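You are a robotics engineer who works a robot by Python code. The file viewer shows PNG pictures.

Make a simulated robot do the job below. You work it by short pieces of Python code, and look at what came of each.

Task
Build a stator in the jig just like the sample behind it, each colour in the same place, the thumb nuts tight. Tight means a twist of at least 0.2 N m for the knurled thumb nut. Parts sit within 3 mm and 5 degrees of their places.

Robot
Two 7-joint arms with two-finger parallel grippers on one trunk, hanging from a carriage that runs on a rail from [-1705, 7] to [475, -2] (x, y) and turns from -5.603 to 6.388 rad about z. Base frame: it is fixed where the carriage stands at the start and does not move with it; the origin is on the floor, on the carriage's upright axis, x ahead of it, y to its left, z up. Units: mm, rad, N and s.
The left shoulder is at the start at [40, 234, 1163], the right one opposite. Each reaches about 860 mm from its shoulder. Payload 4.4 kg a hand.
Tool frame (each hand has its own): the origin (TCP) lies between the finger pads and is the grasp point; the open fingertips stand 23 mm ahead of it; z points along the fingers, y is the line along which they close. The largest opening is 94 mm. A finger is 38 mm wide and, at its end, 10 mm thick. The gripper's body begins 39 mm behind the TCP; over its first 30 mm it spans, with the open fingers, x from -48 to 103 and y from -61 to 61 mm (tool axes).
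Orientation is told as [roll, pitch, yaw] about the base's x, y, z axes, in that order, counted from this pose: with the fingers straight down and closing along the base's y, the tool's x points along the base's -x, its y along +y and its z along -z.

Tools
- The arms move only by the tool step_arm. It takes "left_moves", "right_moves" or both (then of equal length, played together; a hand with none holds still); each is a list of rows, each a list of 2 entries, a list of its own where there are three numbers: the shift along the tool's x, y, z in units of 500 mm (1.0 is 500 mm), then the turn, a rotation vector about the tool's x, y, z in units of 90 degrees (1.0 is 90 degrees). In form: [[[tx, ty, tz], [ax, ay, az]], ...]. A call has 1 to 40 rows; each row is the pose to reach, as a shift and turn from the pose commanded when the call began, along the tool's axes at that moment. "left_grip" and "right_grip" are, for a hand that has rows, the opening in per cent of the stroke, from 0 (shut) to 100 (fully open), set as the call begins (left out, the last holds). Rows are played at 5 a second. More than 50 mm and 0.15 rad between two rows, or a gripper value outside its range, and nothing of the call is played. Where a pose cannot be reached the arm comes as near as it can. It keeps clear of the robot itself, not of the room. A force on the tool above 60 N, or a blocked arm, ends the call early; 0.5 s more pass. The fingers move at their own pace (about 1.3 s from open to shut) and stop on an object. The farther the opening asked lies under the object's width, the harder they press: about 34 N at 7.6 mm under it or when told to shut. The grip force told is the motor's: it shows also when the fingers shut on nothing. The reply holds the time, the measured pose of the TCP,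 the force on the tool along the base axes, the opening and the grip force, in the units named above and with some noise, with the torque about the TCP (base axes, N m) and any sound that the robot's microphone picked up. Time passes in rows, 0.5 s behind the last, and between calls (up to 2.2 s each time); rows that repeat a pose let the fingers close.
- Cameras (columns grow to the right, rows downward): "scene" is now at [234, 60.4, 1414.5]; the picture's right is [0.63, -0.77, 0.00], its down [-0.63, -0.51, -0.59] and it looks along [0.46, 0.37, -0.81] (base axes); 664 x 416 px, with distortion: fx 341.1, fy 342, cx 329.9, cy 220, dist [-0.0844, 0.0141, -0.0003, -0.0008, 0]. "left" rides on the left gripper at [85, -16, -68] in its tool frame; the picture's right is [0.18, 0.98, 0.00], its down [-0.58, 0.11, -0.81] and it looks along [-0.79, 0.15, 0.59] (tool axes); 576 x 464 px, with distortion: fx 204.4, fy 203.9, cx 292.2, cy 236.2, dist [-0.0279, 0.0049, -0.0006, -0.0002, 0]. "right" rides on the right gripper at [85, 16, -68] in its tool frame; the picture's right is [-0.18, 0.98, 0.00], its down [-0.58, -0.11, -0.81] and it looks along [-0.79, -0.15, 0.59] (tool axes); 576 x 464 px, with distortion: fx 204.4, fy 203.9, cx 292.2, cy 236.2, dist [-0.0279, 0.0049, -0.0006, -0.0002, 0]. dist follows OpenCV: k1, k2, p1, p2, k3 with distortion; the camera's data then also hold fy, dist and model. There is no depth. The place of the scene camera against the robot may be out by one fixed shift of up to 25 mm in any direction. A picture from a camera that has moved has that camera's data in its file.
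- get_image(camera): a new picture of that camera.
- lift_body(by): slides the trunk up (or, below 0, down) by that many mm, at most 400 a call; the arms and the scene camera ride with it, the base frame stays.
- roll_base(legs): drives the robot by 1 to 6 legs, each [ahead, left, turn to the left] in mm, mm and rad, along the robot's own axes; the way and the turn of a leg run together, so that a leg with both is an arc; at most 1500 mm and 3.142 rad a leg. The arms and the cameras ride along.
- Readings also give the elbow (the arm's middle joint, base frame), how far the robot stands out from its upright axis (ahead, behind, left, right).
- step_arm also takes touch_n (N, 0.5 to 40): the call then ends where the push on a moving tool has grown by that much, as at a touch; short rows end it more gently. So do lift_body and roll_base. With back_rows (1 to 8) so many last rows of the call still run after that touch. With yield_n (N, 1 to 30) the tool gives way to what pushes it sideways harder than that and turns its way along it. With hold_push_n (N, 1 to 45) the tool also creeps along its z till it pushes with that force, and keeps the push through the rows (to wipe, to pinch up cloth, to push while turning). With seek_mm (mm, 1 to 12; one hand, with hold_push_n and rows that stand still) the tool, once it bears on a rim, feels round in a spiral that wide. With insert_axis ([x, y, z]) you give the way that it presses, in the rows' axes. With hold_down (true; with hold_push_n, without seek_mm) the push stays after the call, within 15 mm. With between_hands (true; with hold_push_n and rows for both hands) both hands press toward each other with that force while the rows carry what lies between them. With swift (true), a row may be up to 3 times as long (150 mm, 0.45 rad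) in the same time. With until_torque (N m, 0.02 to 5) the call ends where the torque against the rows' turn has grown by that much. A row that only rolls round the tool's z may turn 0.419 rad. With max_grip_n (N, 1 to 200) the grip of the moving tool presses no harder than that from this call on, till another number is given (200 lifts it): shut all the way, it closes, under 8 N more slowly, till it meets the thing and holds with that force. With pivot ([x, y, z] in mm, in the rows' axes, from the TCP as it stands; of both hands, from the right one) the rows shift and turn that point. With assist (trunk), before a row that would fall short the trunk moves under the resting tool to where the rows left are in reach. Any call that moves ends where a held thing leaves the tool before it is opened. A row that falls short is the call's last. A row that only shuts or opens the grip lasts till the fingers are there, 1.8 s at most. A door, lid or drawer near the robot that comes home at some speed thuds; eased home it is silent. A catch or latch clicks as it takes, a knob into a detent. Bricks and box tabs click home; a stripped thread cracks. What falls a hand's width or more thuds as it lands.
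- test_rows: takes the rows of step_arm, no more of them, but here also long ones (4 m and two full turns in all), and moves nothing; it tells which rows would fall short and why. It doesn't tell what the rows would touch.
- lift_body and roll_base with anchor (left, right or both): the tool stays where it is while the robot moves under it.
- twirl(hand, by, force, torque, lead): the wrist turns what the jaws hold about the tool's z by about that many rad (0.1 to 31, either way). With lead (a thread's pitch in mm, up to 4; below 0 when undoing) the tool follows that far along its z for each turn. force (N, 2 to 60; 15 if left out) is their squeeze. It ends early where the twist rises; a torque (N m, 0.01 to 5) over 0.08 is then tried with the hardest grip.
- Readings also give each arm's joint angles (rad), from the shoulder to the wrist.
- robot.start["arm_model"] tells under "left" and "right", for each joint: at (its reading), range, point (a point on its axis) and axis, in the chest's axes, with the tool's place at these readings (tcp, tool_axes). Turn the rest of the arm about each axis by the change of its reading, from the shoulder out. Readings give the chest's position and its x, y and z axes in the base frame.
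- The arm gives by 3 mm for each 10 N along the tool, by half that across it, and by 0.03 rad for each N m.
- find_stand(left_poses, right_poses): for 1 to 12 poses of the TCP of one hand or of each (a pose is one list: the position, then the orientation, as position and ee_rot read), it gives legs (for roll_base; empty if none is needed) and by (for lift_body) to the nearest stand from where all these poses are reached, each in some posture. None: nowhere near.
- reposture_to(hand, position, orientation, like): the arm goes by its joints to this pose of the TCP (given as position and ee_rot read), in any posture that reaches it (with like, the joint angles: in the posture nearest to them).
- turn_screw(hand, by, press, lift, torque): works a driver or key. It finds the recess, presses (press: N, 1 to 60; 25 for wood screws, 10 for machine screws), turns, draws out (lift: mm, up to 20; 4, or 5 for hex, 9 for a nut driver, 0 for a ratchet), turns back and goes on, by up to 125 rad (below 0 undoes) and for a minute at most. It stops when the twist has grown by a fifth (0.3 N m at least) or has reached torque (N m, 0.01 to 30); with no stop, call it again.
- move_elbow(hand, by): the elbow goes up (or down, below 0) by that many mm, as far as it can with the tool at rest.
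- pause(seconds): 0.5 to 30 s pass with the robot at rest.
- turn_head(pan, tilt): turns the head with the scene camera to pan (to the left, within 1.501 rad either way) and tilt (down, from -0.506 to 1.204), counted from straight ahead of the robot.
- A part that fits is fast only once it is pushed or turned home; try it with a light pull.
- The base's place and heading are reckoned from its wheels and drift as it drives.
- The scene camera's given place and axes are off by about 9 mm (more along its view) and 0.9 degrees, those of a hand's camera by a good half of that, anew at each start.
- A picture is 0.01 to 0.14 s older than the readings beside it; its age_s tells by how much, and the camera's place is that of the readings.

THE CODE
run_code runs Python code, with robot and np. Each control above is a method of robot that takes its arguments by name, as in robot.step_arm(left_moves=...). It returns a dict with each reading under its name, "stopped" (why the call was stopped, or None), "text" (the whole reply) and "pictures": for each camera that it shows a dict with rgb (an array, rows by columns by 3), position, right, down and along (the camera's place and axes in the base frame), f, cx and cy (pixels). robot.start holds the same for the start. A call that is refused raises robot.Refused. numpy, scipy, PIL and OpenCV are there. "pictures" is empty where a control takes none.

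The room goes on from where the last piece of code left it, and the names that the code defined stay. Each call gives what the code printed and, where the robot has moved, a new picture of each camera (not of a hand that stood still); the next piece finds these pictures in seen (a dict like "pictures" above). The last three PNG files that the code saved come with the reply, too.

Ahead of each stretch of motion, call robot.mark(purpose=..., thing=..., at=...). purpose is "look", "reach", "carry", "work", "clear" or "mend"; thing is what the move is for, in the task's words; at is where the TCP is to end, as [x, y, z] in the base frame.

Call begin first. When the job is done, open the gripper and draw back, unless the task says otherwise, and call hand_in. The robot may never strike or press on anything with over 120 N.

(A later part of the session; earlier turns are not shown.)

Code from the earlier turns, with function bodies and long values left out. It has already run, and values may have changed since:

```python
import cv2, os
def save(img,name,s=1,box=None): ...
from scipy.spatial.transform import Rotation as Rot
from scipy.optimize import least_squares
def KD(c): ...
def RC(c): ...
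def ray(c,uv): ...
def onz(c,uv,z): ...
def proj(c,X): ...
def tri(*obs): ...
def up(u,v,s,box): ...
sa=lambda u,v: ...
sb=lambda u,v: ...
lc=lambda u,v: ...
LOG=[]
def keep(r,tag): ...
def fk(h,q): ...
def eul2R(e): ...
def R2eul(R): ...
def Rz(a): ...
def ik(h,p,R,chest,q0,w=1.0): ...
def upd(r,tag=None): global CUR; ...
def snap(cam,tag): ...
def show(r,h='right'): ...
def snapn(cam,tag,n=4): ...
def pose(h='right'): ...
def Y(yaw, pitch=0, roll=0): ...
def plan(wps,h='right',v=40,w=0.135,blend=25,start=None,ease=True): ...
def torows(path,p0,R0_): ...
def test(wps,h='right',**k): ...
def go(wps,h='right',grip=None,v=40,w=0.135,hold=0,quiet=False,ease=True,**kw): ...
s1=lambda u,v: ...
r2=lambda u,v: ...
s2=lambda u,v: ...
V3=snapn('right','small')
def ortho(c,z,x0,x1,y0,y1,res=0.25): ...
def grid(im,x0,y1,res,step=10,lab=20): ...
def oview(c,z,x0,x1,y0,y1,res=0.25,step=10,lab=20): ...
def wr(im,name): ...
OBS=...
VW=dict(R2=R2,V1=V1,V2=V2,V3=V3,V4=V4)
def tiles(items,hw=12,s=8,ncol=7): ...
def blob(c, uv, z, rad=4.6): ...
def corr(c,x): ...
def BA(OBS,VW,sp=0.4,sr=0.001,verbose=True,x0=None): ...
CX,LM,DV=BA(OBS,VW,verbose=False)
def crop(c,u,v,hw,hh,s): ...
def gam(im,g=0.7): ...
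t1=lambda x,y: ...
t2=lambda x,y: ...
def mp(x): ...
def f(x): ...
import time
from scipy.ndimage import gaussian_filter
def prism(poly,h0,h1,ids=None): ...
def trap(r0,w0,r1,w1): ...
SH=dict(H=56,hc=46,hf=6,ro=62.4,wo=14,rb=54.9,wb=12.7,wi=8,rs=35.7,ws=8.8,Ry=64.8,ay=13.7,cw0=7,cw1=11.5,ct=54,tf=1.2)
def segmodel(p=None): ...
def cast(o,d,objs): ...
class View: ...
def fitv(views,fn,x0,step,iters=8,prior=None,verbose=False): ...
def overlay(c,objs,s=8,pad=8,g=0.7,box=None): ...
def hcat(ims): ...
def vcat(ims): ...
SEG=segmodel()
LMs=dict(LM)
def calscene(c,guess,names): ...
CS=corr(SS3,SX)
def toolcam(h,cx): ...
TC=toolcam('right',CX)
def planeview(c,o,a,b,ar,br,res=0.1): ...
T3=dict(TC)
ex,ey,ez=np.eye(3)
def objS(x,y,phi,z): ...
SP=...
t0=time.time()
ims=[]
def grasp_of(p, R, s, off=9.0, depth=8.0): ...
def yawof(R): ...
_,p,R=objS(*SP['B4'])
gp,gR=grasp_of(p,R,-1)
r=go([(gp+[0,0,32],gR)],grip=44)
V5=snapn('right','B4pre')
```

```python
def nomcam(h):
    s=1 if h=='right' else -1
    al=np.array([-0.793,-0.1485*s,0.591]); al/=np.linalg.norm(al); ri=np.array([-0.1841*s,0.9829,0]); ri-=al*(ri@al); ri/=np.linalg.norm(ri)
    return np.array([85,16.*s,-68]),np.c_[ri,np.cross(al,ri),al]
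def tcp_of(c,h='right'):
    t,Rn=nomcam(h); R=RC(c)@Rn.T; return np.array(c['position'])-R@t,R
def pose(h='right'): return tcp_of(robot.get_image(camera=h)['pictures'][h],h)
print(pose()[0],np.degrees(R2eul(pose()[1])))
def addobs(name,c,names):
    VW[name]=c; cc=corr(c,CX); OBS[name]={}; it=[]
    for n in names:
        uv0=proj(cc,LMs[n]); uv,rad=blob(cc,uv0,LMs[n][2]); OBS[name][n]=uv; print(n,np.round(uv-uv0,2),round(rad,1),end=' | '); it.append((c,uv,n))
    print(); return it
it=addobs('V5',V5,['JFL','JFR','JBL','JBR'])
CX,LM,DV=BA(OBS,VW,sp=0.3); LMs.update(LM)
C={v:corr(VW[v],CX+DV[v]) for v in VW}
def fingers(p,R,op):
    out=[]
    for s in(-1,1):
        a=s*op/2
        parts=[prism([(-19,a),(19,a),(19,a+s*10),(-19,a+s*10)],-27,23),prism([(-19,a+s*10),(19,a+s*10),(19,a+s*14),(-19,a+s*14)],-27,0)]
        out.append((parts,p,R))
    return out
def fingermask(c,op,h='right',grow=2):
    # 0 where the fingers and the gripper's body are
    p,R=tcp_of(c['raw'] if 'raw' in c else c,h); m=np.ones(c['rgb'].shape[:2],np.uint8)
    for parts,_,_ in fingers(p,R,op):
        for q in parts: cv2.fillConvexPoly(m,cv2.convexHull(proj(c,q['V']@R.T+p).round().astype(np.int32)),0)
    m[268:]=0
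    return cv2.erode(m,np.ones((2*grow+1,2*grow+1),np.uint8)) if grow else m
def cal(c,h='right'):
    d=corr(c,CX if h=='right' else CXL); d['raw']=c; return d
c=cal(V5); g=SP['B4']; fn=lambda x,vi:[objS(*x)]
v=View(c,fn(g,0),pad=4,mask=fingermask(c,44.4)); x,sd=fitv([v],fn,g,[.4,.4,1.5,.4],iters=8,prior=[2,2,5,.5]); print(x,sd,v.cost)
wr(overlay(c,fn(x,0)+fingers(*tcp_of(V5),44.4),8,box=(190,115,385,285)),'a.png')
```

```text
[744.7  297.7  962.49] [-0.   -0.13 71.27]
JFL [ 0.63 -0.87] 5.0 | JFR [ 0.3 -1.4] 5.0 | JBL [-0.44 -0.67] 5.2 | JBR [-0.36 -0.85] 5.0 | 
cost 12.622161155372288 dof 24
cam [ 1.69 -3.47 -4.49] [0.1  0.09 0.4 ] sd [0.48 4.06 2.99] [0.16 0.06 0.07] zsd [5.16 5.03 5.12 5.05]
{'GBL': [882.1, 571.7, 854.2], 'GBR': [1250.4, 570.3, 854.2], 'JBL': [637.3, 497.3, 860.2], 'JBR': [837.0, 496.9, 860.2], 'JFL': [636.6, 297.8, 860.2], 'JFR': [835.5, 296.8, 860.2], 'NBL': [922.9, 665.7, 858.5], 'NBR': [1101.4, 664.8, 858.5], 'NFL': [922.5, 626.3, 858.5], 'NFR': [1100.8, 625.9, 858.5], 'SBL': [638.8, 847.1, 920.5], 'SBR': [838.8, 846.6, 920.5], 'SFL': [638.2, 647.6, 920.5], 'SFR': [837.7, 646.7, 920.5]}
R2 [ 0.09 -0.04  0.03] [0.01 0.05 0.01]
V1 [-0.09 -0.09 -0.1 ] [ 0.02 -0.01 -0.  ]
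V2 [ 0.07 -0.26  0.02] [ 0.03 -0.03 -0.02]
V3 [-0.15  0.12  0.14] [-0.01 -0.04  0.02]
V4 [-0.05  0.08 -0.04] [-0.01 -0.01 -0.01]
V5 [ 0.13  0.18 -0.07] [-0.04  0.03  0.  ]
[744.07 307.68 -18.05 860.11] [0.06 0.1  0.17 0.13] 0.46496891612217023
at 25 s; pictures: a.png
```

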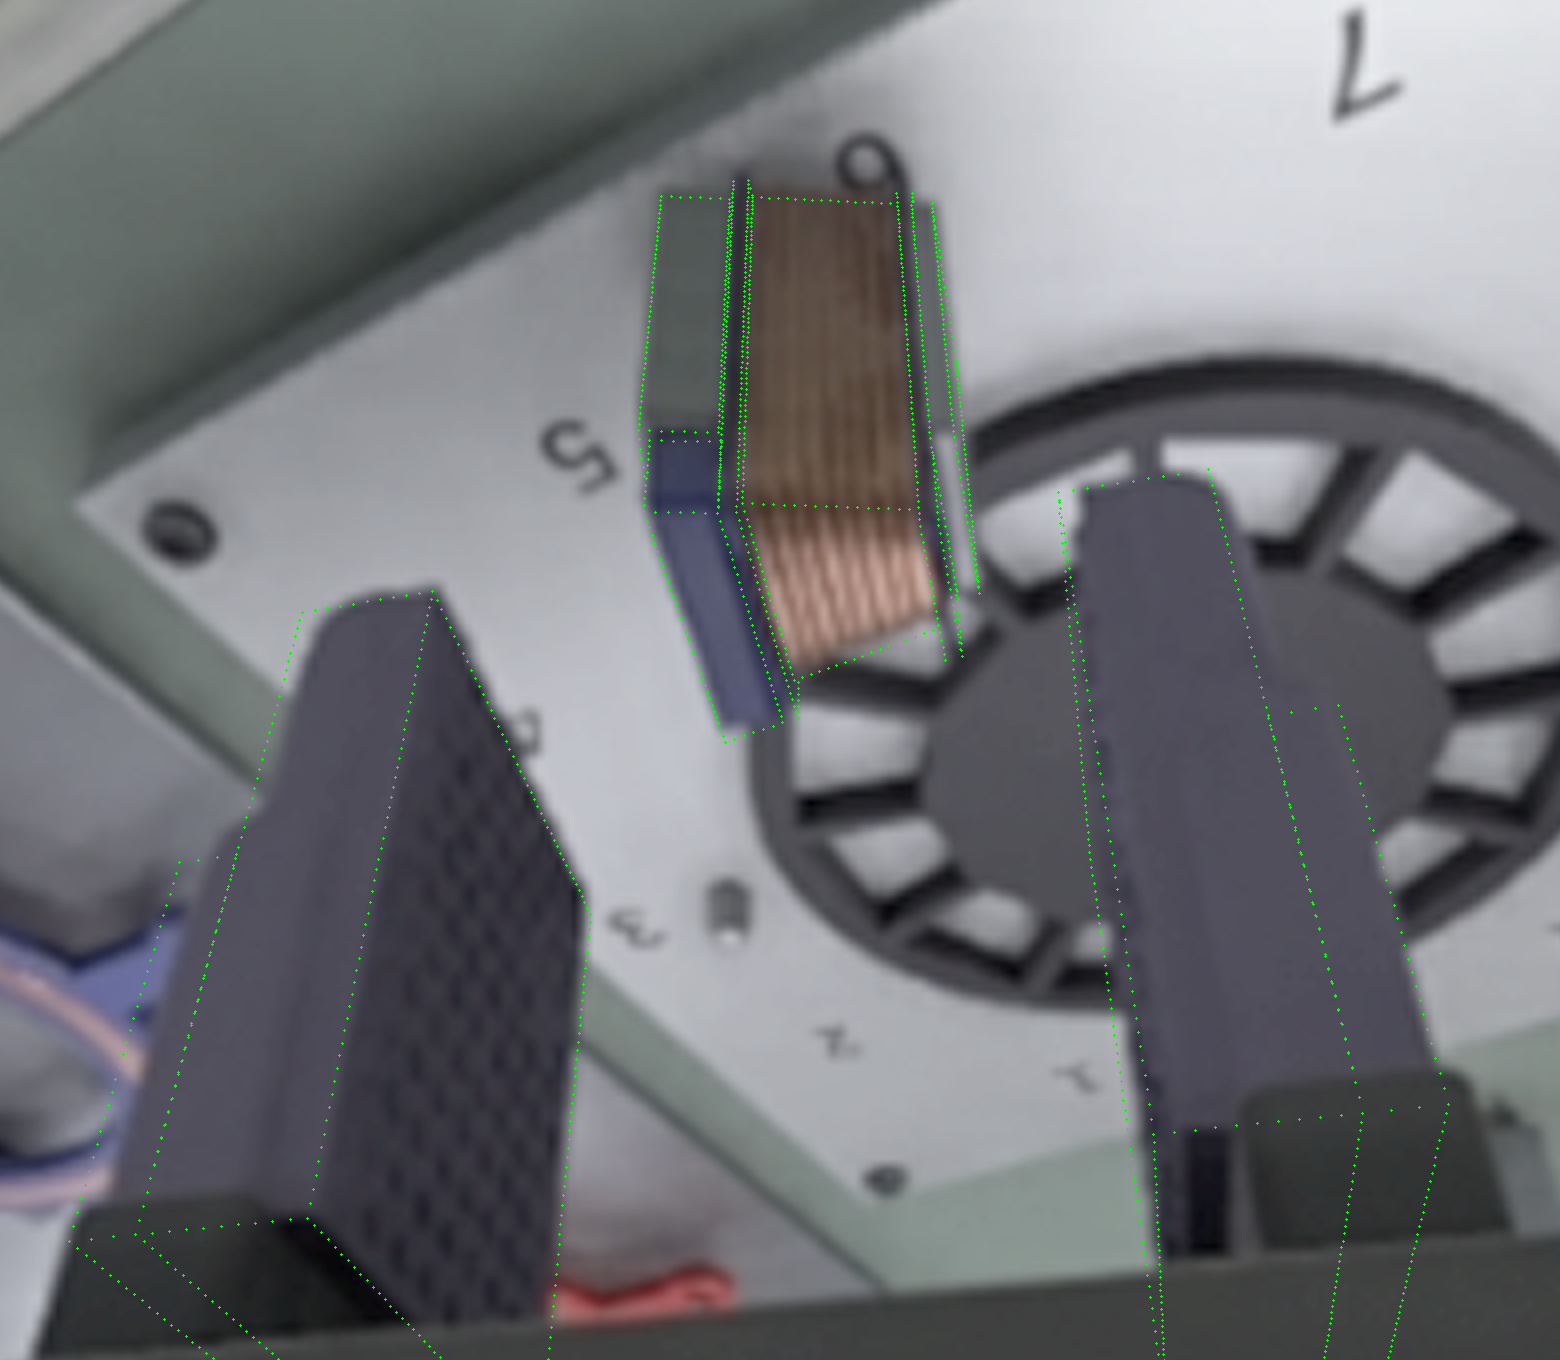

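```python
FOB=[(94.1,-1,1,(205.8,195.3)),(94.1,-1,-1,(231.2,231.3)),(94.1,1,1,(371.5,169)),(94.1,1,-1,(365.5,213.3)),(44.4,-1,1,(244.6,188.75)),(44.4,-1,-1,(263.5,228.1)),(44.4,1,1,(325,176.3))]
def BA(OBS,VW,sp=0.3,sr=0.001,verbose=True):
    names=sorted({n for o in OBS.values() for n in o}); groups=sorted({n[0] for n in names}); vs=list(OBS)
    xi=np.r_[CX,[[LMs[n][2] for n in names if n[0]==g][0] for g in groups],np.concatenate([LMs[n][:2] for n in names]),np.zeros(6*len(vs)),0,0]
    ng=len(groups); nn=len(names); t,Rn=nomcam('right'); tc=dict(V3); tc['position']=t; tc['right'],tc['down'],tc['along']=Rn.T
    def un(x):
        zs=dict(zip(groups,x[6:6+ng])); LM={n:np.r_[x[6+ng+2*i:8+ng+2*i],zs[n[0]]] for i,n in enumerate(names)}
        return x[:6],LM,x[6+ng+2*nn:-2].reshape(-1,6)
    def f(x):
        cx,LM,dv=un(x); r=[cx[:3]/5,cx[3:]/0.01,(dv[:,:3]/sp).ravel(),(dv[:,3:]/sr).ravel(),x[-2:]/0.5]
        r.append(((proj(corr(tc,cx),np.array([[sx*(19+x[-1]),sy*(op/2+x[-2]),23] for op,sy,sx,_ in FOB]))-np.array([a[3] for a in FOB]))/0.6).ravel())
        for v,d in zip(vs,dv):
            c=corr(VW[v],cx+d); ns=list(OBS[v]); r.append(((proj(c,np.array([LM[n] for n in ns]))-np.array([OBS[v][n] for n in ns]))/0.25).ravel())
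        return np.concatenate(r)
    s=least_squares(f,xi,x_scale='jac'); cx,LM,dv=un(s.x); cov=np.linalg.inv(s.jac.T@s.jac); sd=np.sqrt(np.diag(cov))
    if verbose:
        print('cost',2*s.cost,'dof',len(s.fun)-len(s.x),s.x[-2:]); print('cam',cx[:3],np.degrees(cx[3:]),'sd',sd[:3],np.degrees(sd[3:6]),'zsd',sd[6:6+ng])
        print({n:np.round(p,1).tolist() for n,p in LM.items()})
    return cx,LM,dict(zip(vs,dv))
CX,LM,DV=BA(OBS,VW); LMs.update(LM); C={v:corr(VW[v],CX+DV[v]) for v in VW}
JC=np.mean([LMs[n] for n in('JBL','JBR','JFL','JFR')],0); print(JC)
c=cal(V5); v=View(c,fn(x,0),pad=4,mask=fingermask(c,44.4)); x[3]=JC[2]; x,sd=fitv([v],fn,x,[.4,.4,1.5,.4],iters=8,prior=[2,2,5,.1]); print(x)
```

```text
cost 26.809972196120253 dof 38 [ 0.74 -0.84]
cam [ 0.98 -2.54 -5.35] [0.06 0.12 0.43] sd [0.2  0.34 0.65] [0.14 0.06 0.07] zsd [1.24 0.61 0.93 0.66]
{'GBL': [882.6, 571.6, 855.4], 'GBR': [1250.8, 570.3, 855.4], 'JBL': [637.6, 497.2, 861.6], 'JBR': [837.4, 496.8, 861.6], 'JFL': [637.1, 297.4, 861.6], 'JFR': [835.8, 296.5, 861.6], 'NBL': [923.3, 665.8, 859.7], 'NBR': [1102.0, 664.9, 859.7], 'NFL': [922.9, 626.3, 859.7], 'NFR': [1101.4, 625.9, 859.7], 'SBL': [639.1, 847.0, 921.8], 'SBR': [839.2, 846.4, 921.8], 'SFL': [638.5, 647.4, 921.8], 'SFR': [838.1, 646.6, 921.8]}
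[737.   396.98 861.59]
[744.63 307.45 -18.25 861.56]
at 25 s; pictures: none, as the robot has not moved
```

```python
ZT=849.7; ZJ=861.7
for n in SP: SP[n][3]=ZT
SP['B4']=list(x)
def shut(h='right',to=0,n=1,**kw):
    r=upd(robot.step_arm(**{h+'_moves':[[[0,0,0],[0,0,0]]]*n,h+'_grip':float(to/94*100)},**kw)); show(r,h); return r
_,p,R=objS(*SP['B4']); gp,gR=grasp_of(p,R,-1)
go([(gp,gR)],v=16)
print(pose()[0]-gp)
shut(); print(pose()[0]-gp, pose()[1].T@(pose()[0]-np.array(CUR['right_position'])))
```

```text
t 26.1 stop None p [744.0, 298.3, 932.7] rot [-0.001, -0.001, 1.257] F [-0.8, 0.3, -0.5] T [0.02, -0.01, -0.03] open 44.4 0.1 q [1.082, 1.176, -1.573, 2.443, 1.1, -1.428, 1.599]
   ["right joints allow a turn about the tool's z of: [1.396, -4.712]"]
[-2.2   0.07  0.71]
t 27.3 stop None p [743.6, 299.1, 933.0] rot [0.001, -0.001, 1.255] F [-0.3, 0.1, 2.3] T [-0.01, 0.08, -0.01] open 23.5 34.1 q [1.117, 1.18, -1.606, 2.445, 1.107, -1.417, 1.604]
   ["right joints allow a turn about the tool's z of: [1.396, -4.712]"]
[-0.31  1.36  1.47] [-0.45 -0.94 -0.53]
at 27 s; pictures: scene, right
```

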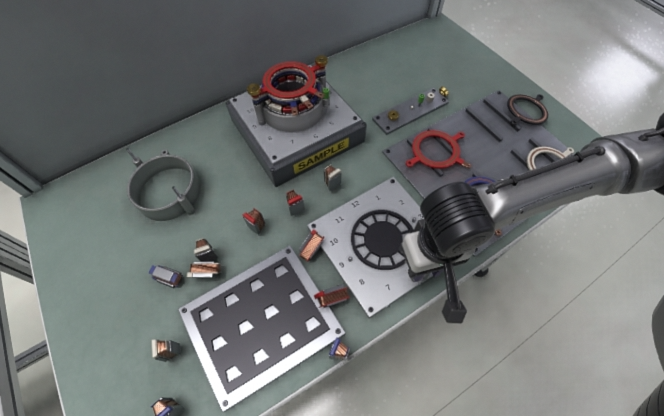

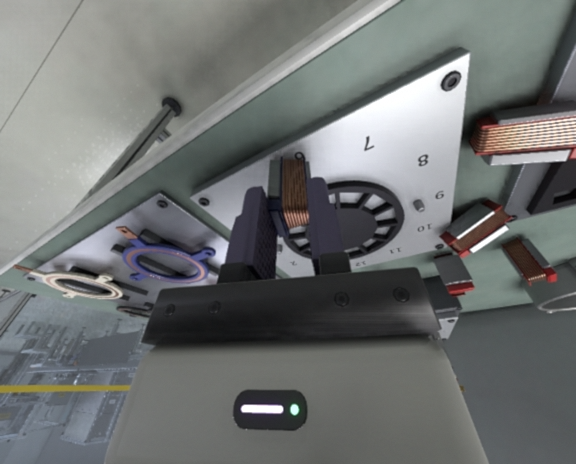

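```python
V6=snapn('right','B4grip'); print(tcp_of(V6)[0]-gp, CUR['chest position'],CUR['chest axes'],CUR['robot x, y, heading'])
def fkw(r,h='right'):
    p,R,_=fk(h,r[h+'_joint angles']); A=np.array(r['chest axes']).T; return A@p+r['chest position'],A@R
print('fk',fkw(CUR)[0]-gp)
it=addobs('V6',V6,['JFL','JFR','JBL'])
def inhand(craw,op,p0,R0_,h='right',prior=(2,2,2,3,3,3),show_=None,parts=None,iters=8):
    c=cal(craw,h); parts=parts or SEG; piv=np.array([3.3,0,28.])
    def fn(x,vi):
        R=R0_@Rot.from_rotvec(np.radians(x[3:])).as_matrix(); return [(parts,p0+R0_@(x[:3]+piv)-R@piv,R)]
    v=View(c,fn(np.zeros(6),0),pad=4,mask=fingermask(c,op,h,1)); x,sd=fitv([v],fn,np.zeros(6),[.35,.35,.35,1,1,1.5],iters=iters,prior=prior)
    _,p,R=fn(x,0)[0]; print('fit',x,'sd',sd,round(v.cost,2))
    return p,R,overlay(c,fn(x,0),10,12)
tp,tR=tcp_of(V6); p_,R_,im=inhand(V6,23.5,p,R); wr(im,'a.png')
print(tR.T@(p_-tp), np.degrees(Rot.from_matrix(R_).as_euler('xyz')), 'nominal',gR.T@(p-gp))
```

```text
[-0.31  1.36  1.47] [472.2, -1.0, 1234.0] [[0.0168, 0.9999, 0.0], [-0.9999, 0.0168, -0.0001], [-0.0001, 0.0, 1.0]] [470.2, -4.7, 1.554]
fk [-0.07  1.46  0.48]
JFL [0.33 2.14] 5.2 | JFR [0.19 1.17] 5.1 | JBL [0.24 0.81] 5.3 | 
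fit [-0.15  1.45  0.04 -3.24  0.41  0.29] sd [0.06 0.14 0.17 0.23 0.13 0.25] 0.46
[-7.52  2.74 71.88] [ -3.24   0.42 -17.96] nominal [-9.   3.3 70.5]
at 27 s; pictures: a.png
```

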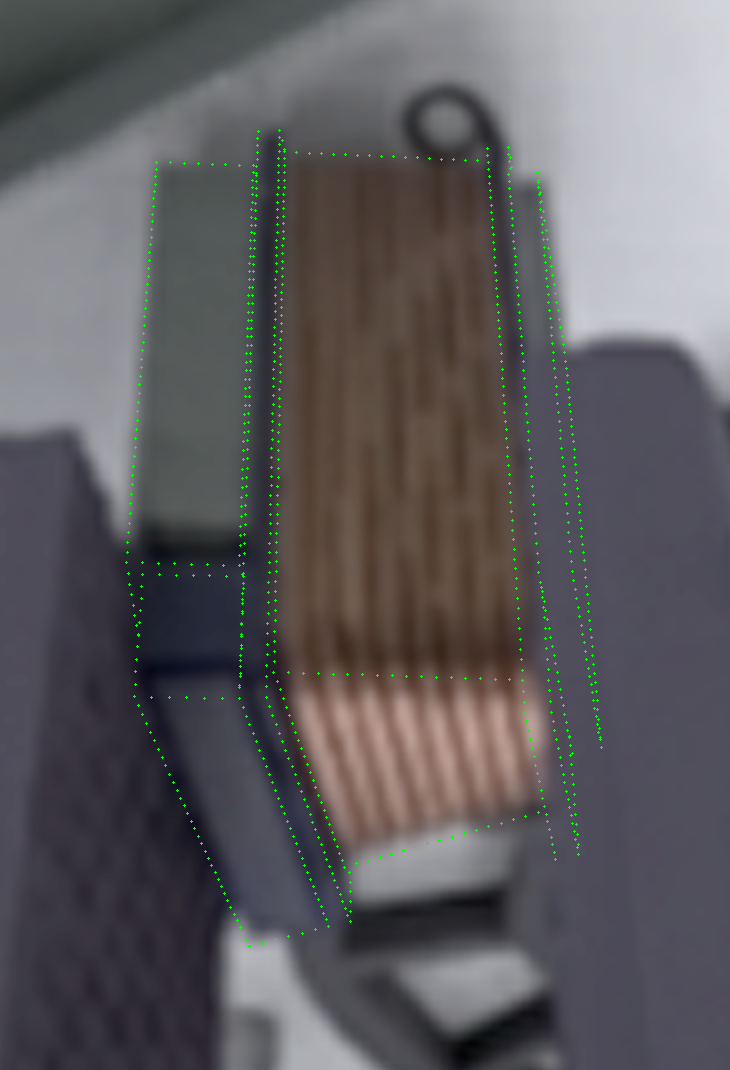

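```python
CX,LM,DV=BA(OBS,VW,sp=0.6,sr=0.0015); LMs.update(LM); C={v:corr(VW[v],CX+DV[v]) for v in VW}
for v in C: C[v]['raw']=VW[v]; print(v,RC(C[v])@DV[v][:3],np.degrees(RC(C[v])@DV[v][3:]))
def segmodel(p=None):
    p=p or SH; a=np.radians(np.linspace(-p['ay'],p['ay'],5)); r2_=p['rb']+p['tf']
    yoke=[(r2_-47,-r2_*np.tan(a[-1]))]+[(p['Ry']*np.cos(x)-47,p['Ry']*np.sin(x)) for x in a]+[(r2_-47,r2_*np.tan(a[-1]))]
    return [prism(yoke,p['hf'],p['hc']),prism(trap(p['rs'],p['ws'],38,p['ws']+.3),p['hf'],p['hc']),prism(trap(38+p['tf'],p['cw0'],p['rb'],p['cw1']),p['cb'],p['ct']),
            prism(trap(38,p['wi'],38+p['tf'],p['wi']+.25),0,p['H']),prism(trap(p['rb'],p['wb'],r2_,p['wb']+.25),0,p['H']),prism(trap(r2_,p['wo2'],p['ro'],p['wo']),p['hc'],p['H'])]
SH.update(cb=1.0,wo2=13)
keys=list(SH); vn=['V1','V2','V5','V6']; ZJ=LMs['JBL'][2]; ZT=ZJ-12; print(ZJ)
x0=np.r_[724.8,569.7,-82.6,744.6,307.5,-18.2,744.6,307.5,-18.2,[SH[k] for k in keys]]
def fn(x,vi):
    k=[0,0,3,6][vi]; return [(segmodel(dict(zip(keys,x[9:]))),np.array([x[k],x[k+1],ZT if vi<2 else ZJ]),Rz(np.radians(x[k+2])))]
vs=[View(C[v],fn(x0,i),pad=3,ss=2,bg=9,mask=fingermask(C[v],[94,94,44.4,23.5][i],grow=1)) for i,v in enumerate(vn)]
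for v in vs: v.I=v.c['rgb'][v.v0:v.v1,v.u0:v.u1].astype(np.float32).reshape(-1,3)
t0=time.time()
x,sd=fitv(vs,fn,x0,np.r_[[.4,.4,1.5]*3,[.4]*len(keys)],iters=7,prior=np.r_[[3,3,5]*3,[1.]*len(keys)])
print(time.time()-t0,x[:9],{k:float(round(a,1)) for k,a in zip(keys,x[9:])})
wr(hcat([overlay(C[v],fn(x,i),8,5) for i,v in enumerate(vn)]),'a.png')
```

```text
cost 22.203340523972457 dof 44 [ 0.7  -0.85]
cam [ 0.96 -2.51 -5.21] [0.08 0.12 0.41] sd [0.24 0.42 0.79] [0.18 0.08 0.08] zsd [1.36 0.76 1.12 0.83]
{'GBL': [882.6, 571.7, 855.5], 'GBR': [1251.0, 570.3, 855.5], 'JBL': [637.8, 497.3, 861.7], 'JBR': [837.5, 496.9, 861.7], 'JFL': [637.2, 297.9, 861.7], 'JFR': [836.1, 296.9, 861.7], 'NBL': [923.4, 665.9, 859.5], 'NBR': [1102.2, 665.0, 859.5], 'NFL': [923.0, 626.4, 859.5], 'NFR': [1101.6, 626.0, 859.5], 'SBL': [639.2, 847.1, 921.7], 'SBR': [839.3, 846.2, 921.7], 'SFL': [638.6, 647.4, 921.7], 'SFR': [838.2, 646.7, 921.7]}
R2 [-0.11  0.02 -0.02] [-0.02  0.03  0.04]
V1 [-0.    0.12  0.08] [0.01 0.   0.02]
V2 [-0.   -0.57 -0.41] [-0.02 -0.03 -0.02]
V3 [0.26 0.2  0.1 ] [ 0.01 -0.01 -0.04]
V4 [0.02 0.07 0.29] [ 0.02 -0.02  0.02]
V5 [-0.08  0.48  0.44] [ 0.05 -0.01  0.03]
V6 [-0.08 -0.33 -0.47] [-0.03  0.    0.  ]
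861.7134436118694
48.53107190132141 [724.98 569.63 -82.87 744.29 307.54 -18.04 744.11 307.82 -16.49] {'H': 56.6, 'hc': 45.3, 'hf': 5.8, 'ro': 62.5, 'wo': 14.3, 'rb': 54.8, 'wb': 11.8, 'wi': 8.0, 'rs': 35.8, 'ws': 9.1, 'Ry': 65.3, 'ay': 14.3, 'cw0': 6.4, 'cw1': 8.8, 'ct': 53.2, 'tf': 1.9, 'cb': -0.6, 'wo2': 13.5}
at 27 s; pictures: none, as the robot has not moved
```

View /workdir/runs/start0/a.png

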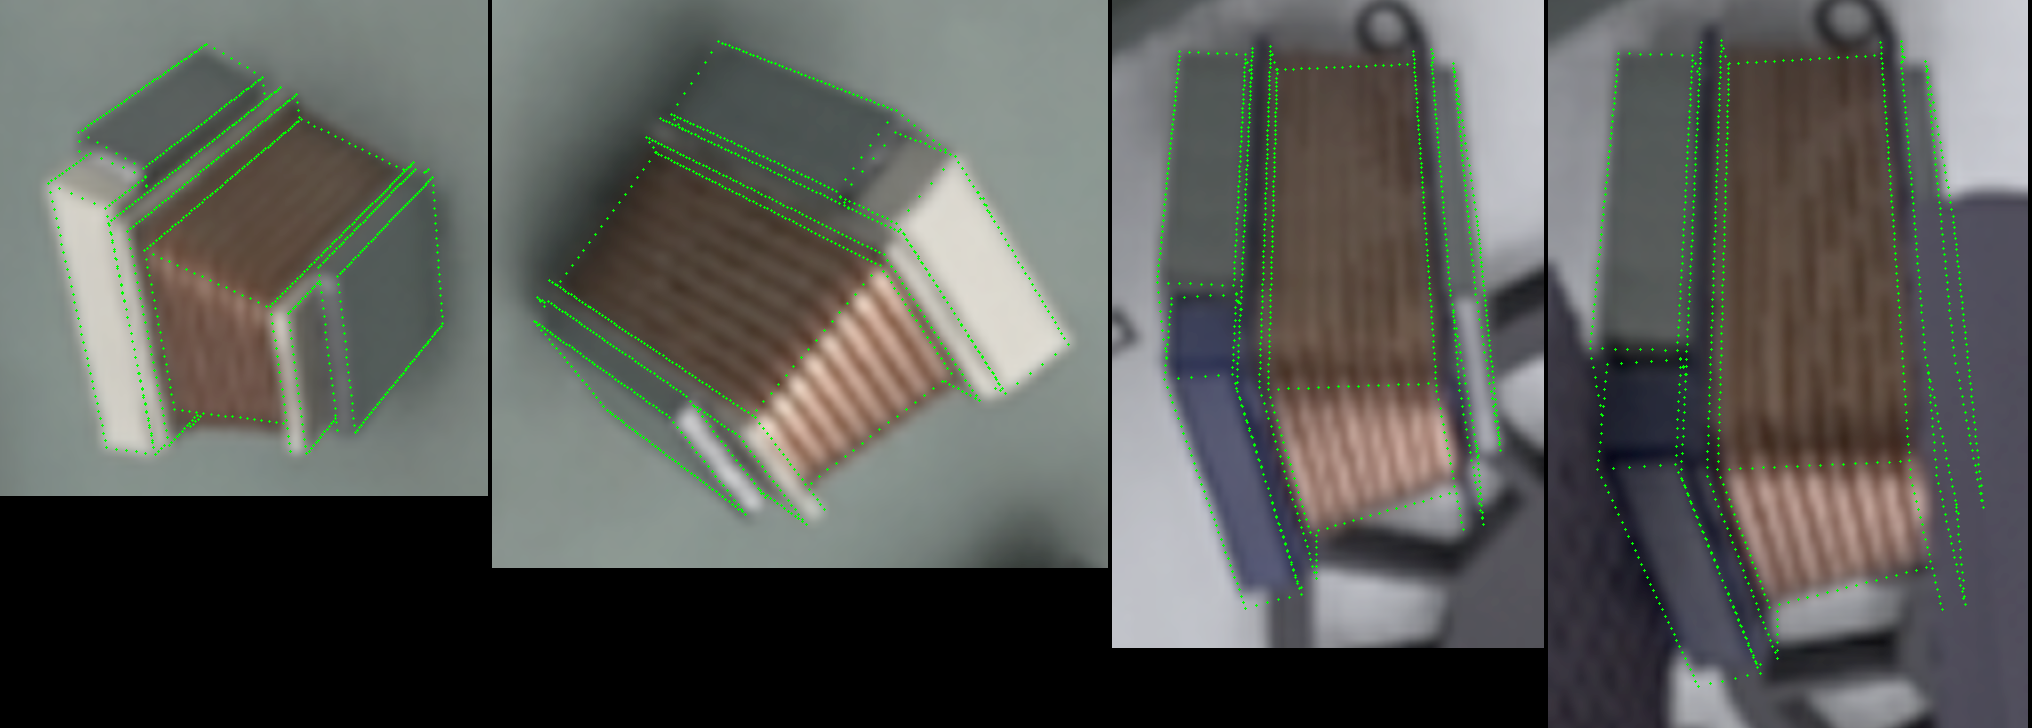

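```python
from scipy.ndimage import map_coordinates
T15=np.tan(np.radians(15))
SH.update(H=56,hc=46,hf=6,ro=62.5,wo=14.2,rb=54.6,wb=12.4,wi=7.9,rs=35.8,ws=9.1,Ry=65.2,ay=14.2,cw0=6.6,cw1=10.3,ct=52.5,tf=1.6,cb=1.5,wo2=12.8); SEG=segmodel()
NP=np.array([37.3,56.7,1.5,6.0,63.8])
def nestedges(q,o):
    # edge samples in the jig frame: point, direction toward the bright side
    a0,a1,rib,dp,Ro=q; pts=[];nr=[]
    poly=np.array([[a0,-(a0*T15-rib/.966)],[a1,-(a1*T15-rib/.966)],[a1,a1*T15-rib/.966],[a0,a0*T15-rib/.966]])
    for k in range(12):
        Q=poly@Rz(k*np.pi/6)[:2,:2].T; cen=Q.mean(0)
        for i in range(4):
            a,b=Q[i],Q[(i+1)%4]; n=np.array([a[1]-b[1],b[0]-a[0]]); n/=np.linalg.norm(n); n*=np.sign(n@(cen-a))
            far=(o[:2]-(a+b)/2)@n>0
            for t in np.linspace(.15,.85,6): pts.append(np.r_[a+(b-a)*t,0 if far else dp]); nr.append(np.r_[n,0])
    for a in np.radians(np.arange(0,360,4)):
        n=np.array([np.cos(a),np.sin(a)]); far=(o[:2]-n*Ro)@n>0; pts.append(np.r_[n*Ro,0 if far else dp]); nr.append(np.r_[n,0])
    return np.array(pts),np.array(nr)
def nestvisible(Pj,o,q):
    # is the floor just on the bright side visible (not behind a rib)?
    a0,a1,rib,dp,Ro=q; t=(dp-Pj[:,2])/(o[2]-Pj[:,2]); top=Pj+(o-Pj)*t[:,None]; t=(0-Pj[:,2])/(o[2]-Pj[:,2]); bot=Pj+(o-Pj)*t[:,None]
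    def free(X):
        an=np.arctan2(X[:,1],X[:,0]); da=(an+np.pi/12)%(np.pi/6)-np.pi/12; rr=np.hypot(X[:,0],X[:,1]); r_=rr*np.cos(da); t_=abs(rr*np.sin(da))
        return ((r_>a0)&(r_<a1)&(t_<r_*T15-rib/.966))|(rr>Ro)
    return free(top)&free(bot)
def findedge(c,Pw,Nw,rng=2.5,pol=1):
    g=gaussian_filter(c['rgb'].astype(np.float32).mean(2),0.4); uv=proj(c,Pw); Tw=np.cross(Nw,[0,0,1.])
    tv=proj(c,Pw+Tw*.3)-uv; tv/=np.linalg.norm(tv,axis=1)[:,None]; nv=np.c_[-tv[:,1],tv[:,0]]; nv*=np.sign(((proj(c,Pw+Nw*.3)-uv)*nv).sum(1))[:,None]
    ss=np.arange(-rng-.75,rng+.76,.125); S=uv[:,None]+ss[None,:,None]*nv[:,None]
    pr=np.mean([map_coordinates(g,[S[...,1]+k*tv[:,1:2],S[...,0]+k*tv[:,0:1]],order=3,mode='nearest') for k in(-.7,0,.7)],0)
    gr=(pr[:,12:]-pr[:,:-12])*pol; j=gr.argmax(1); off=ss[6:-6][j]; st=gr.max(1); ok=(j>0)&(j<gr.shape[1]-1)
    return uv+off[:,None]*nv,nv,st*ok
def nestobs(c,jp,q,objs=(),mask=None,rng=2.5):
    R=Rz(jp[3]); o=R.T@(c['position']-jp[:3]); Pj,Nj=nestedges(q,o); Pw=Pj@R.T+jp[:3]; Nw=Nj@R.T
    ok=nestvisible(Pj+Nj*2.2,o,q); uv=proj(c,Pw); H,W=c['rgb'].shape[:2]
    ok&=(uv[:,0]>4)&(uv[:,0]<W-5)&(uv[:,1]>4)&(uv[:,1]<H-5)
    if mask is not None: ok&=mask[np.clip(uv[:,1].round().astype(int),0,H-1),np.clip(uv[:,0].round().astype(int),0,W-1)]>0
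    if len(objs):
        for du in([0,0],[3,0],[-3,0],[0,3],[0,-3]): ok&=cast(np.array(c['position']),ray(c,uv+du),objs)[0]==0
    e,nv,st=findedge(c,Pw,Nw,rng); ok&=st>8
    return ok,e,nv,st,o
def fitnest(c,jp0,objs=(),mask=None,prior=(2,2,0.5,0.002),verbose=True):
    jp=np.array(jp0,float)
    for rng in(3,1.5):
        ok,e,nv,st,o=nestobs(c,jp,NP,objs,mask,rng); Pj=nestedges(NP,o)[0][ok]; w=np.minimum(st[ok]/30,1)
        f=lambda x:np.r_[((proj(c,Pj@Rz(x[3]).T+x[:3])-e[ok])*nv[ok]).sum(1)*w/0.6,(x-jp0)/np.array(prior)]
        s=least_squares(f,jp,loss='soft_l1',x_scale=[1,1,1,.01]); jp=s.x
    if verbose: print('nest',np.round(jp[:3]-jp0[:3],2),round(np.degrees(jp[3]),2),'n',ok.sum(),'rms',round(np.sqrt(np.mean((s.fun[:-4]*.6)**2)),2))
    return jp
JP=np.r_[737.15,397.25,ZJ,np.radians(-0.15)]
ob=[]
for v,op in(('V4',94),('V5',44.4),('V6',23.5)):
    ok,e,nv,st,o=nestobs(C[v],JP,NP,[objS(744.3,307.6,-18,ZJ)],fingermask(C[v],op,grow=4)); ob.append((C[v],ok,e,nv,st,o)); print(ok.sum())
def f(x):
    return np.concatenate([((proj(c,nestedges(x[4:9],o)[0][ok]@Rz(x[2]).T+[x[0],x[1],ZJ])-e[ok])*nv[ok]).sum(1)*np.minimum(st[ok]/30,1)+0*x[3] for c,ok,e,nv,st,o in ob]+[[x[3]]])
s=least_squares(f,np.r_[JP[0],JP[1],JP[3],0,NP],loss='soft_l1',f_scale=.4); print(s.x,np.degrees(s.x[2]),np.std(s.fun))
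NP=s.x[4:9]; JP=np.r_[s.x[0],s.x[1],ZJ,s.x[2]]
for v,op in(('V4',94),('V5',44.4),('V6',23.5)): fitnest(cal(VW[v]),JP,[objS(744.3,307.6,-18,ZJ)],fingermask(C[v],op,grow=4))
```

```text
330
197
178
[737.26 397.39  -0.     0.    37.47  56.29   1.88   6.31  63.81] -0.18054378058922485 0.28243355911208706
nest [-0.03 -0.07 -0.28] -0.19 n 334 rms 0.14
nest [ 0.16 -0.78 -0.93] -0.25 n 187 rms 0.16
nest [0.05 0.28 0.61] -0.19 n 173 rms 0.23
at 27 s; pictures: none, as the robot has not moved
```

```python
def moved(c,Rm,t):
    d=dict(c); d['position']=Rm@np.array(c['position'])+t; d['right'],d['down'],d['along']=(Rm@RC(c)).T; return d
def localize(craw,objs,op,h='right',verbose=True):
    c=cal(craw,h); jp=fitnest(c,JP,objs,fingermask(c,op,h,4),verbose=verbose)
    Rm=Rz(JP[3]-jp[3]); return moved(craw,Rm,JP[:3]-Rm@jp[:3])
def seat(k,dz=0):
    R=Rz(np.radians(90-30*k)+JP[3]); return JP[:3]+R@[47,0,0]+[0,0,dz],R
def rel(tp,tR,p,R): return tR.T@(p-tp),tR.T@R
def tool_for(p,R,IH): tR=R@IH[1].T; return p-tR@IH[0],tR
def held(tp,tR,IH): return tp+tR@IH[0],tR@IH[1]
def fitstand(craw,op,g,h='right',zp=0.05,others=()):
    c=cal(craw,h); fn=lambda x,vi:[objS(*x)]; m=fingermask(c,op,h,1)
    v=View(c,fn(g,0),pad=4,mask=m); x,sd=fitv([v],fn,g,[.4,.4,1.5,.4],iters=8,prior=[2,2,5,zp]); print('stand',x,round(v.cost,2))
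    return x,overlay(c,fn(x,0),8,10)
l6=localize(V6,[objS(744.3,307.6,-18,ZJ)],23.5); x,im=fitstand(l6,23.5,[744.3,307.6,-18,ZJ])
IH=rel(*tcp_of(l6),*objS(*x)[1:]); print(IH[0],np.degrees(Rot.from_matrix(IH[1]@(gR.T@R).T).as_rotvec()))
IH=(IH[0],gR.T@R); PLACED={}
tp,tR=tool_for(*seat(11,11),IH); print(tp,yawof(tR))
p0,R0_=pose()
wps=[(p0+[0,0,30],R0_),((p0+tp)/2+[0,0,30],Y(140)),(tp+[0,0,12],tR),(tp,tR,15)]
test(wps)
```

```text
nest [0.05 0.28 0.6 ] -0.19 n 170 rms 0.23
stand [744.86 308.21 -18.21 861.73] 0.45
[-8.73  2.47 71.22] [0.13 0.11 0.18]
[720.23 444.65 943.94] -150.1805437805892
21 rows: every row is in reach
at 27 s; pictures: scene
```

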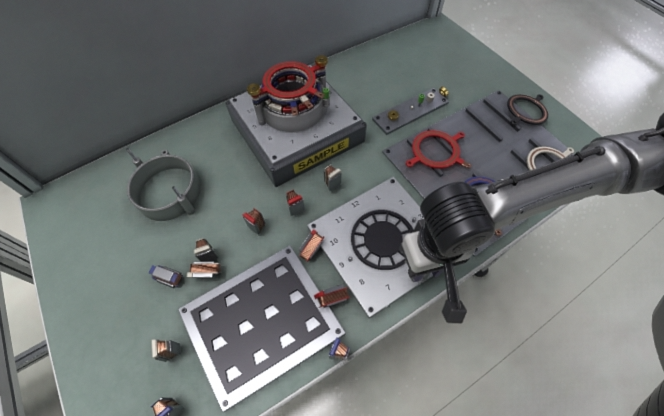

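```python
robot.mark(purpose='carry',thing='blue segment to place 11',at=list(tool_for(*seat(11),IH)[0]))
wps[0]=(p0+[0,0,30],R0_,20)
go(wps)
def nestwire(im,c,lo,s,objs=(),col=(255,0,0)):
    o=Rz(JP[3]).T@(c['position']-JP[:3]); Pj,Nj=nestedges(NP,o); Pj=Pj[nestvisible(Pj+Nj*.3,o,NP)]
    for u in (proj(c,Pj@Rz(JP[3]).T+JP[:3])-lo)*s: cv2.circle(im,(int(round(u[0])),int(round(u[1]))),1,col,-1)
    return im
def placedobjs(): return [(SEG,*seat(k)) for k in PLACED]
def look_over(tag,IH,h='right',box=(225,105,365,245),n=3):
    craw=snapn(h,tag,n); op=CUR[h+'_opening']; objs=placedobjs()+[(SEG,*held(*tcp_of(craw,h),IH))]
    l=localize(craw,objs,op,h); tp,tR=tcp_of(l,h); c=cal(l,h)
    im=nestwire(overlay(c,[(SEG,*held(tp,tR,IH))],9,box=box),c,np.array(box[:2]),9)
    return l,tp,tR,im
l,tp,tR,im=look_over('over11',IH); 
p_,R_,im2=inhand(l,CUR['right_opening'],*held(tp,tR,IH),prior=(1,1,.3,1,1,1))
sp,sR=seat(11); print('err',sR.T@(held(tp,tR,IH)[0]-sp),np.degrees(Rot.from_matrix(sR.T@held(tp,tR,IH)[1]).as_rotvec()),'refit',sR.T@(p_-sp),np.degrees(Rot.from_matrix(sR.T@R_).as_rotvec()))
wr(im,'a.png')
```

```text
t 32.0 stop None p [720.1, 443.4, 941.7] rot [0.005, 0.002, -2.624] F [0.3, -0.4, -2.0] T [0.07, 0.01, 0.02] open 23.5 33.9 q [1.349, 0.918, -1.681, 2.005, 1.326, -1.377, -0.988]
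   ["right joints allow a turn about the tool's z of: [4.014, -1.92]"]
nest [-0.99  0.58 -0.31] -0.26 n 242 rms 0.2
fit [-0.01  0.08 -1.01  1.46 -1.13 -1.32] sd [0.07 0.14 0.15 0.28 0.14 0.24] 0.3
err [-0.62 -1.1   8.95] [-0.16  0.31 -0.13] refit [-0.07 -0.24  7.88] [ 1.3  -0.83 -1.45]
at 32 s; pictures: scene, right, a.png
```

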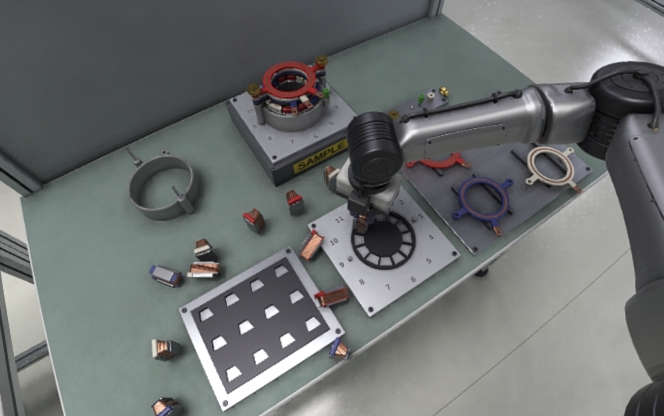

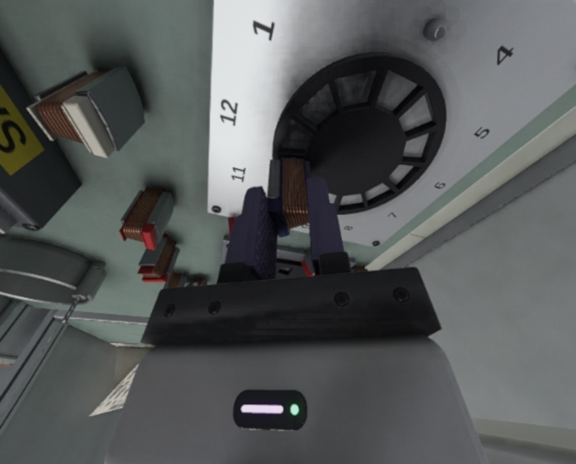

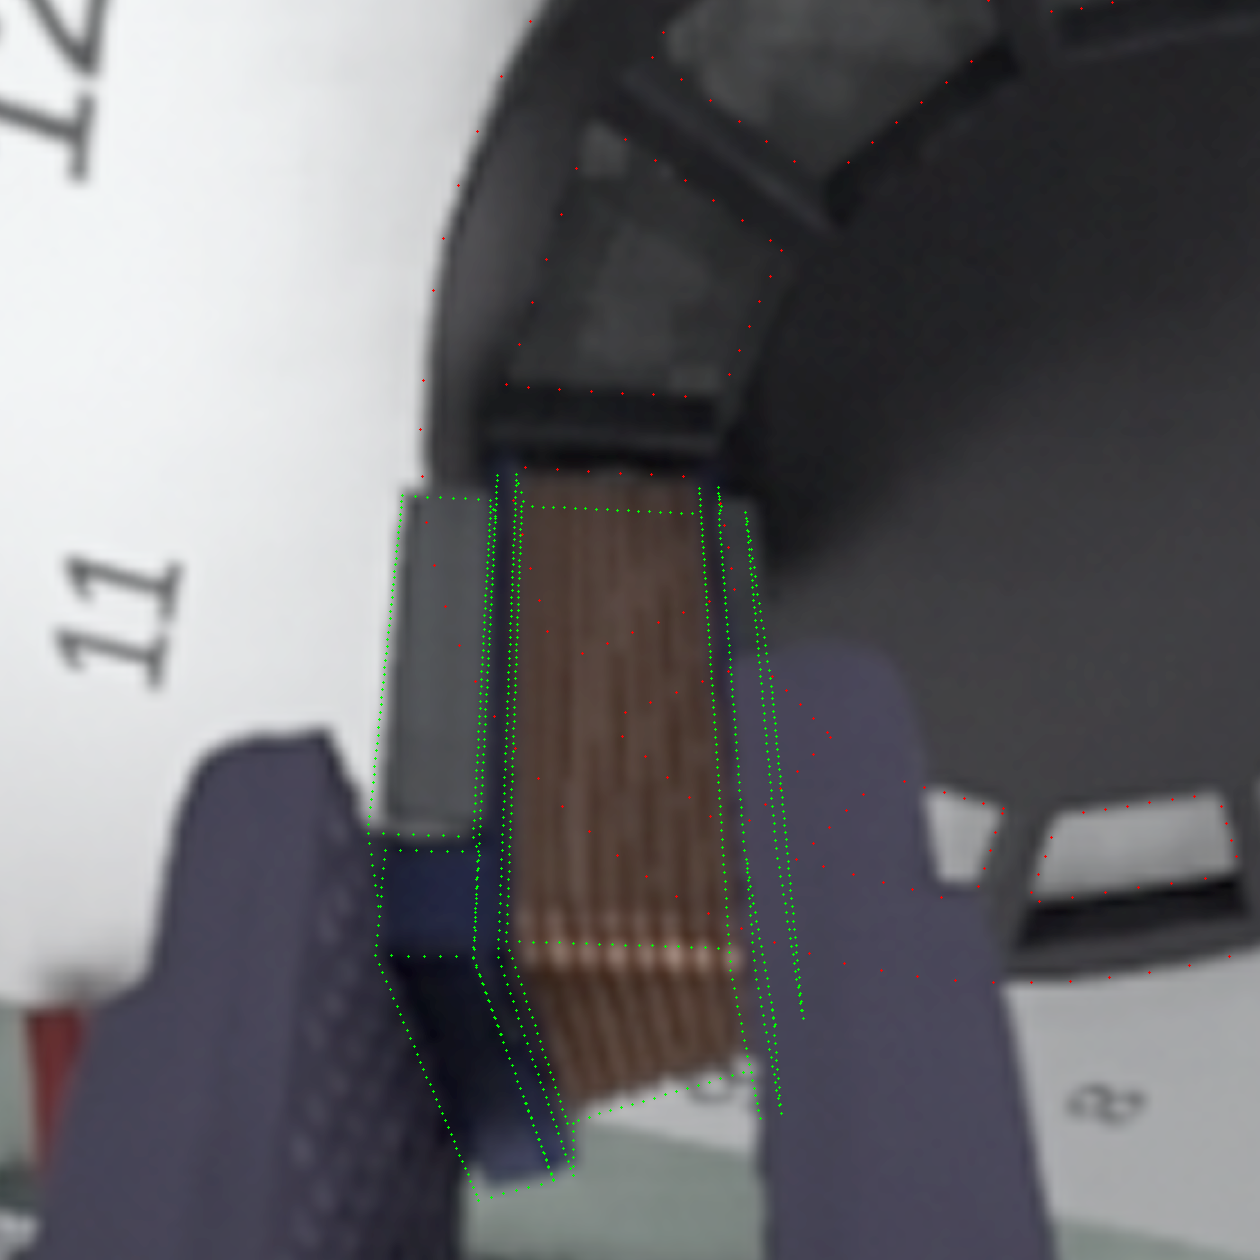

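```python
V7=l
wr(vcat([gam(crop(V5,512,112,64,36,11)),gam(crop(V6,524,138,56,34,11))]),'b.png')
wr(hcat([gam(crop(V7,88,112,64,50,8)),gam(crop(V5,466,205,36,32,11))]),'c.png')
```

```text
at 32 s; pictures: b.png, c.png
```

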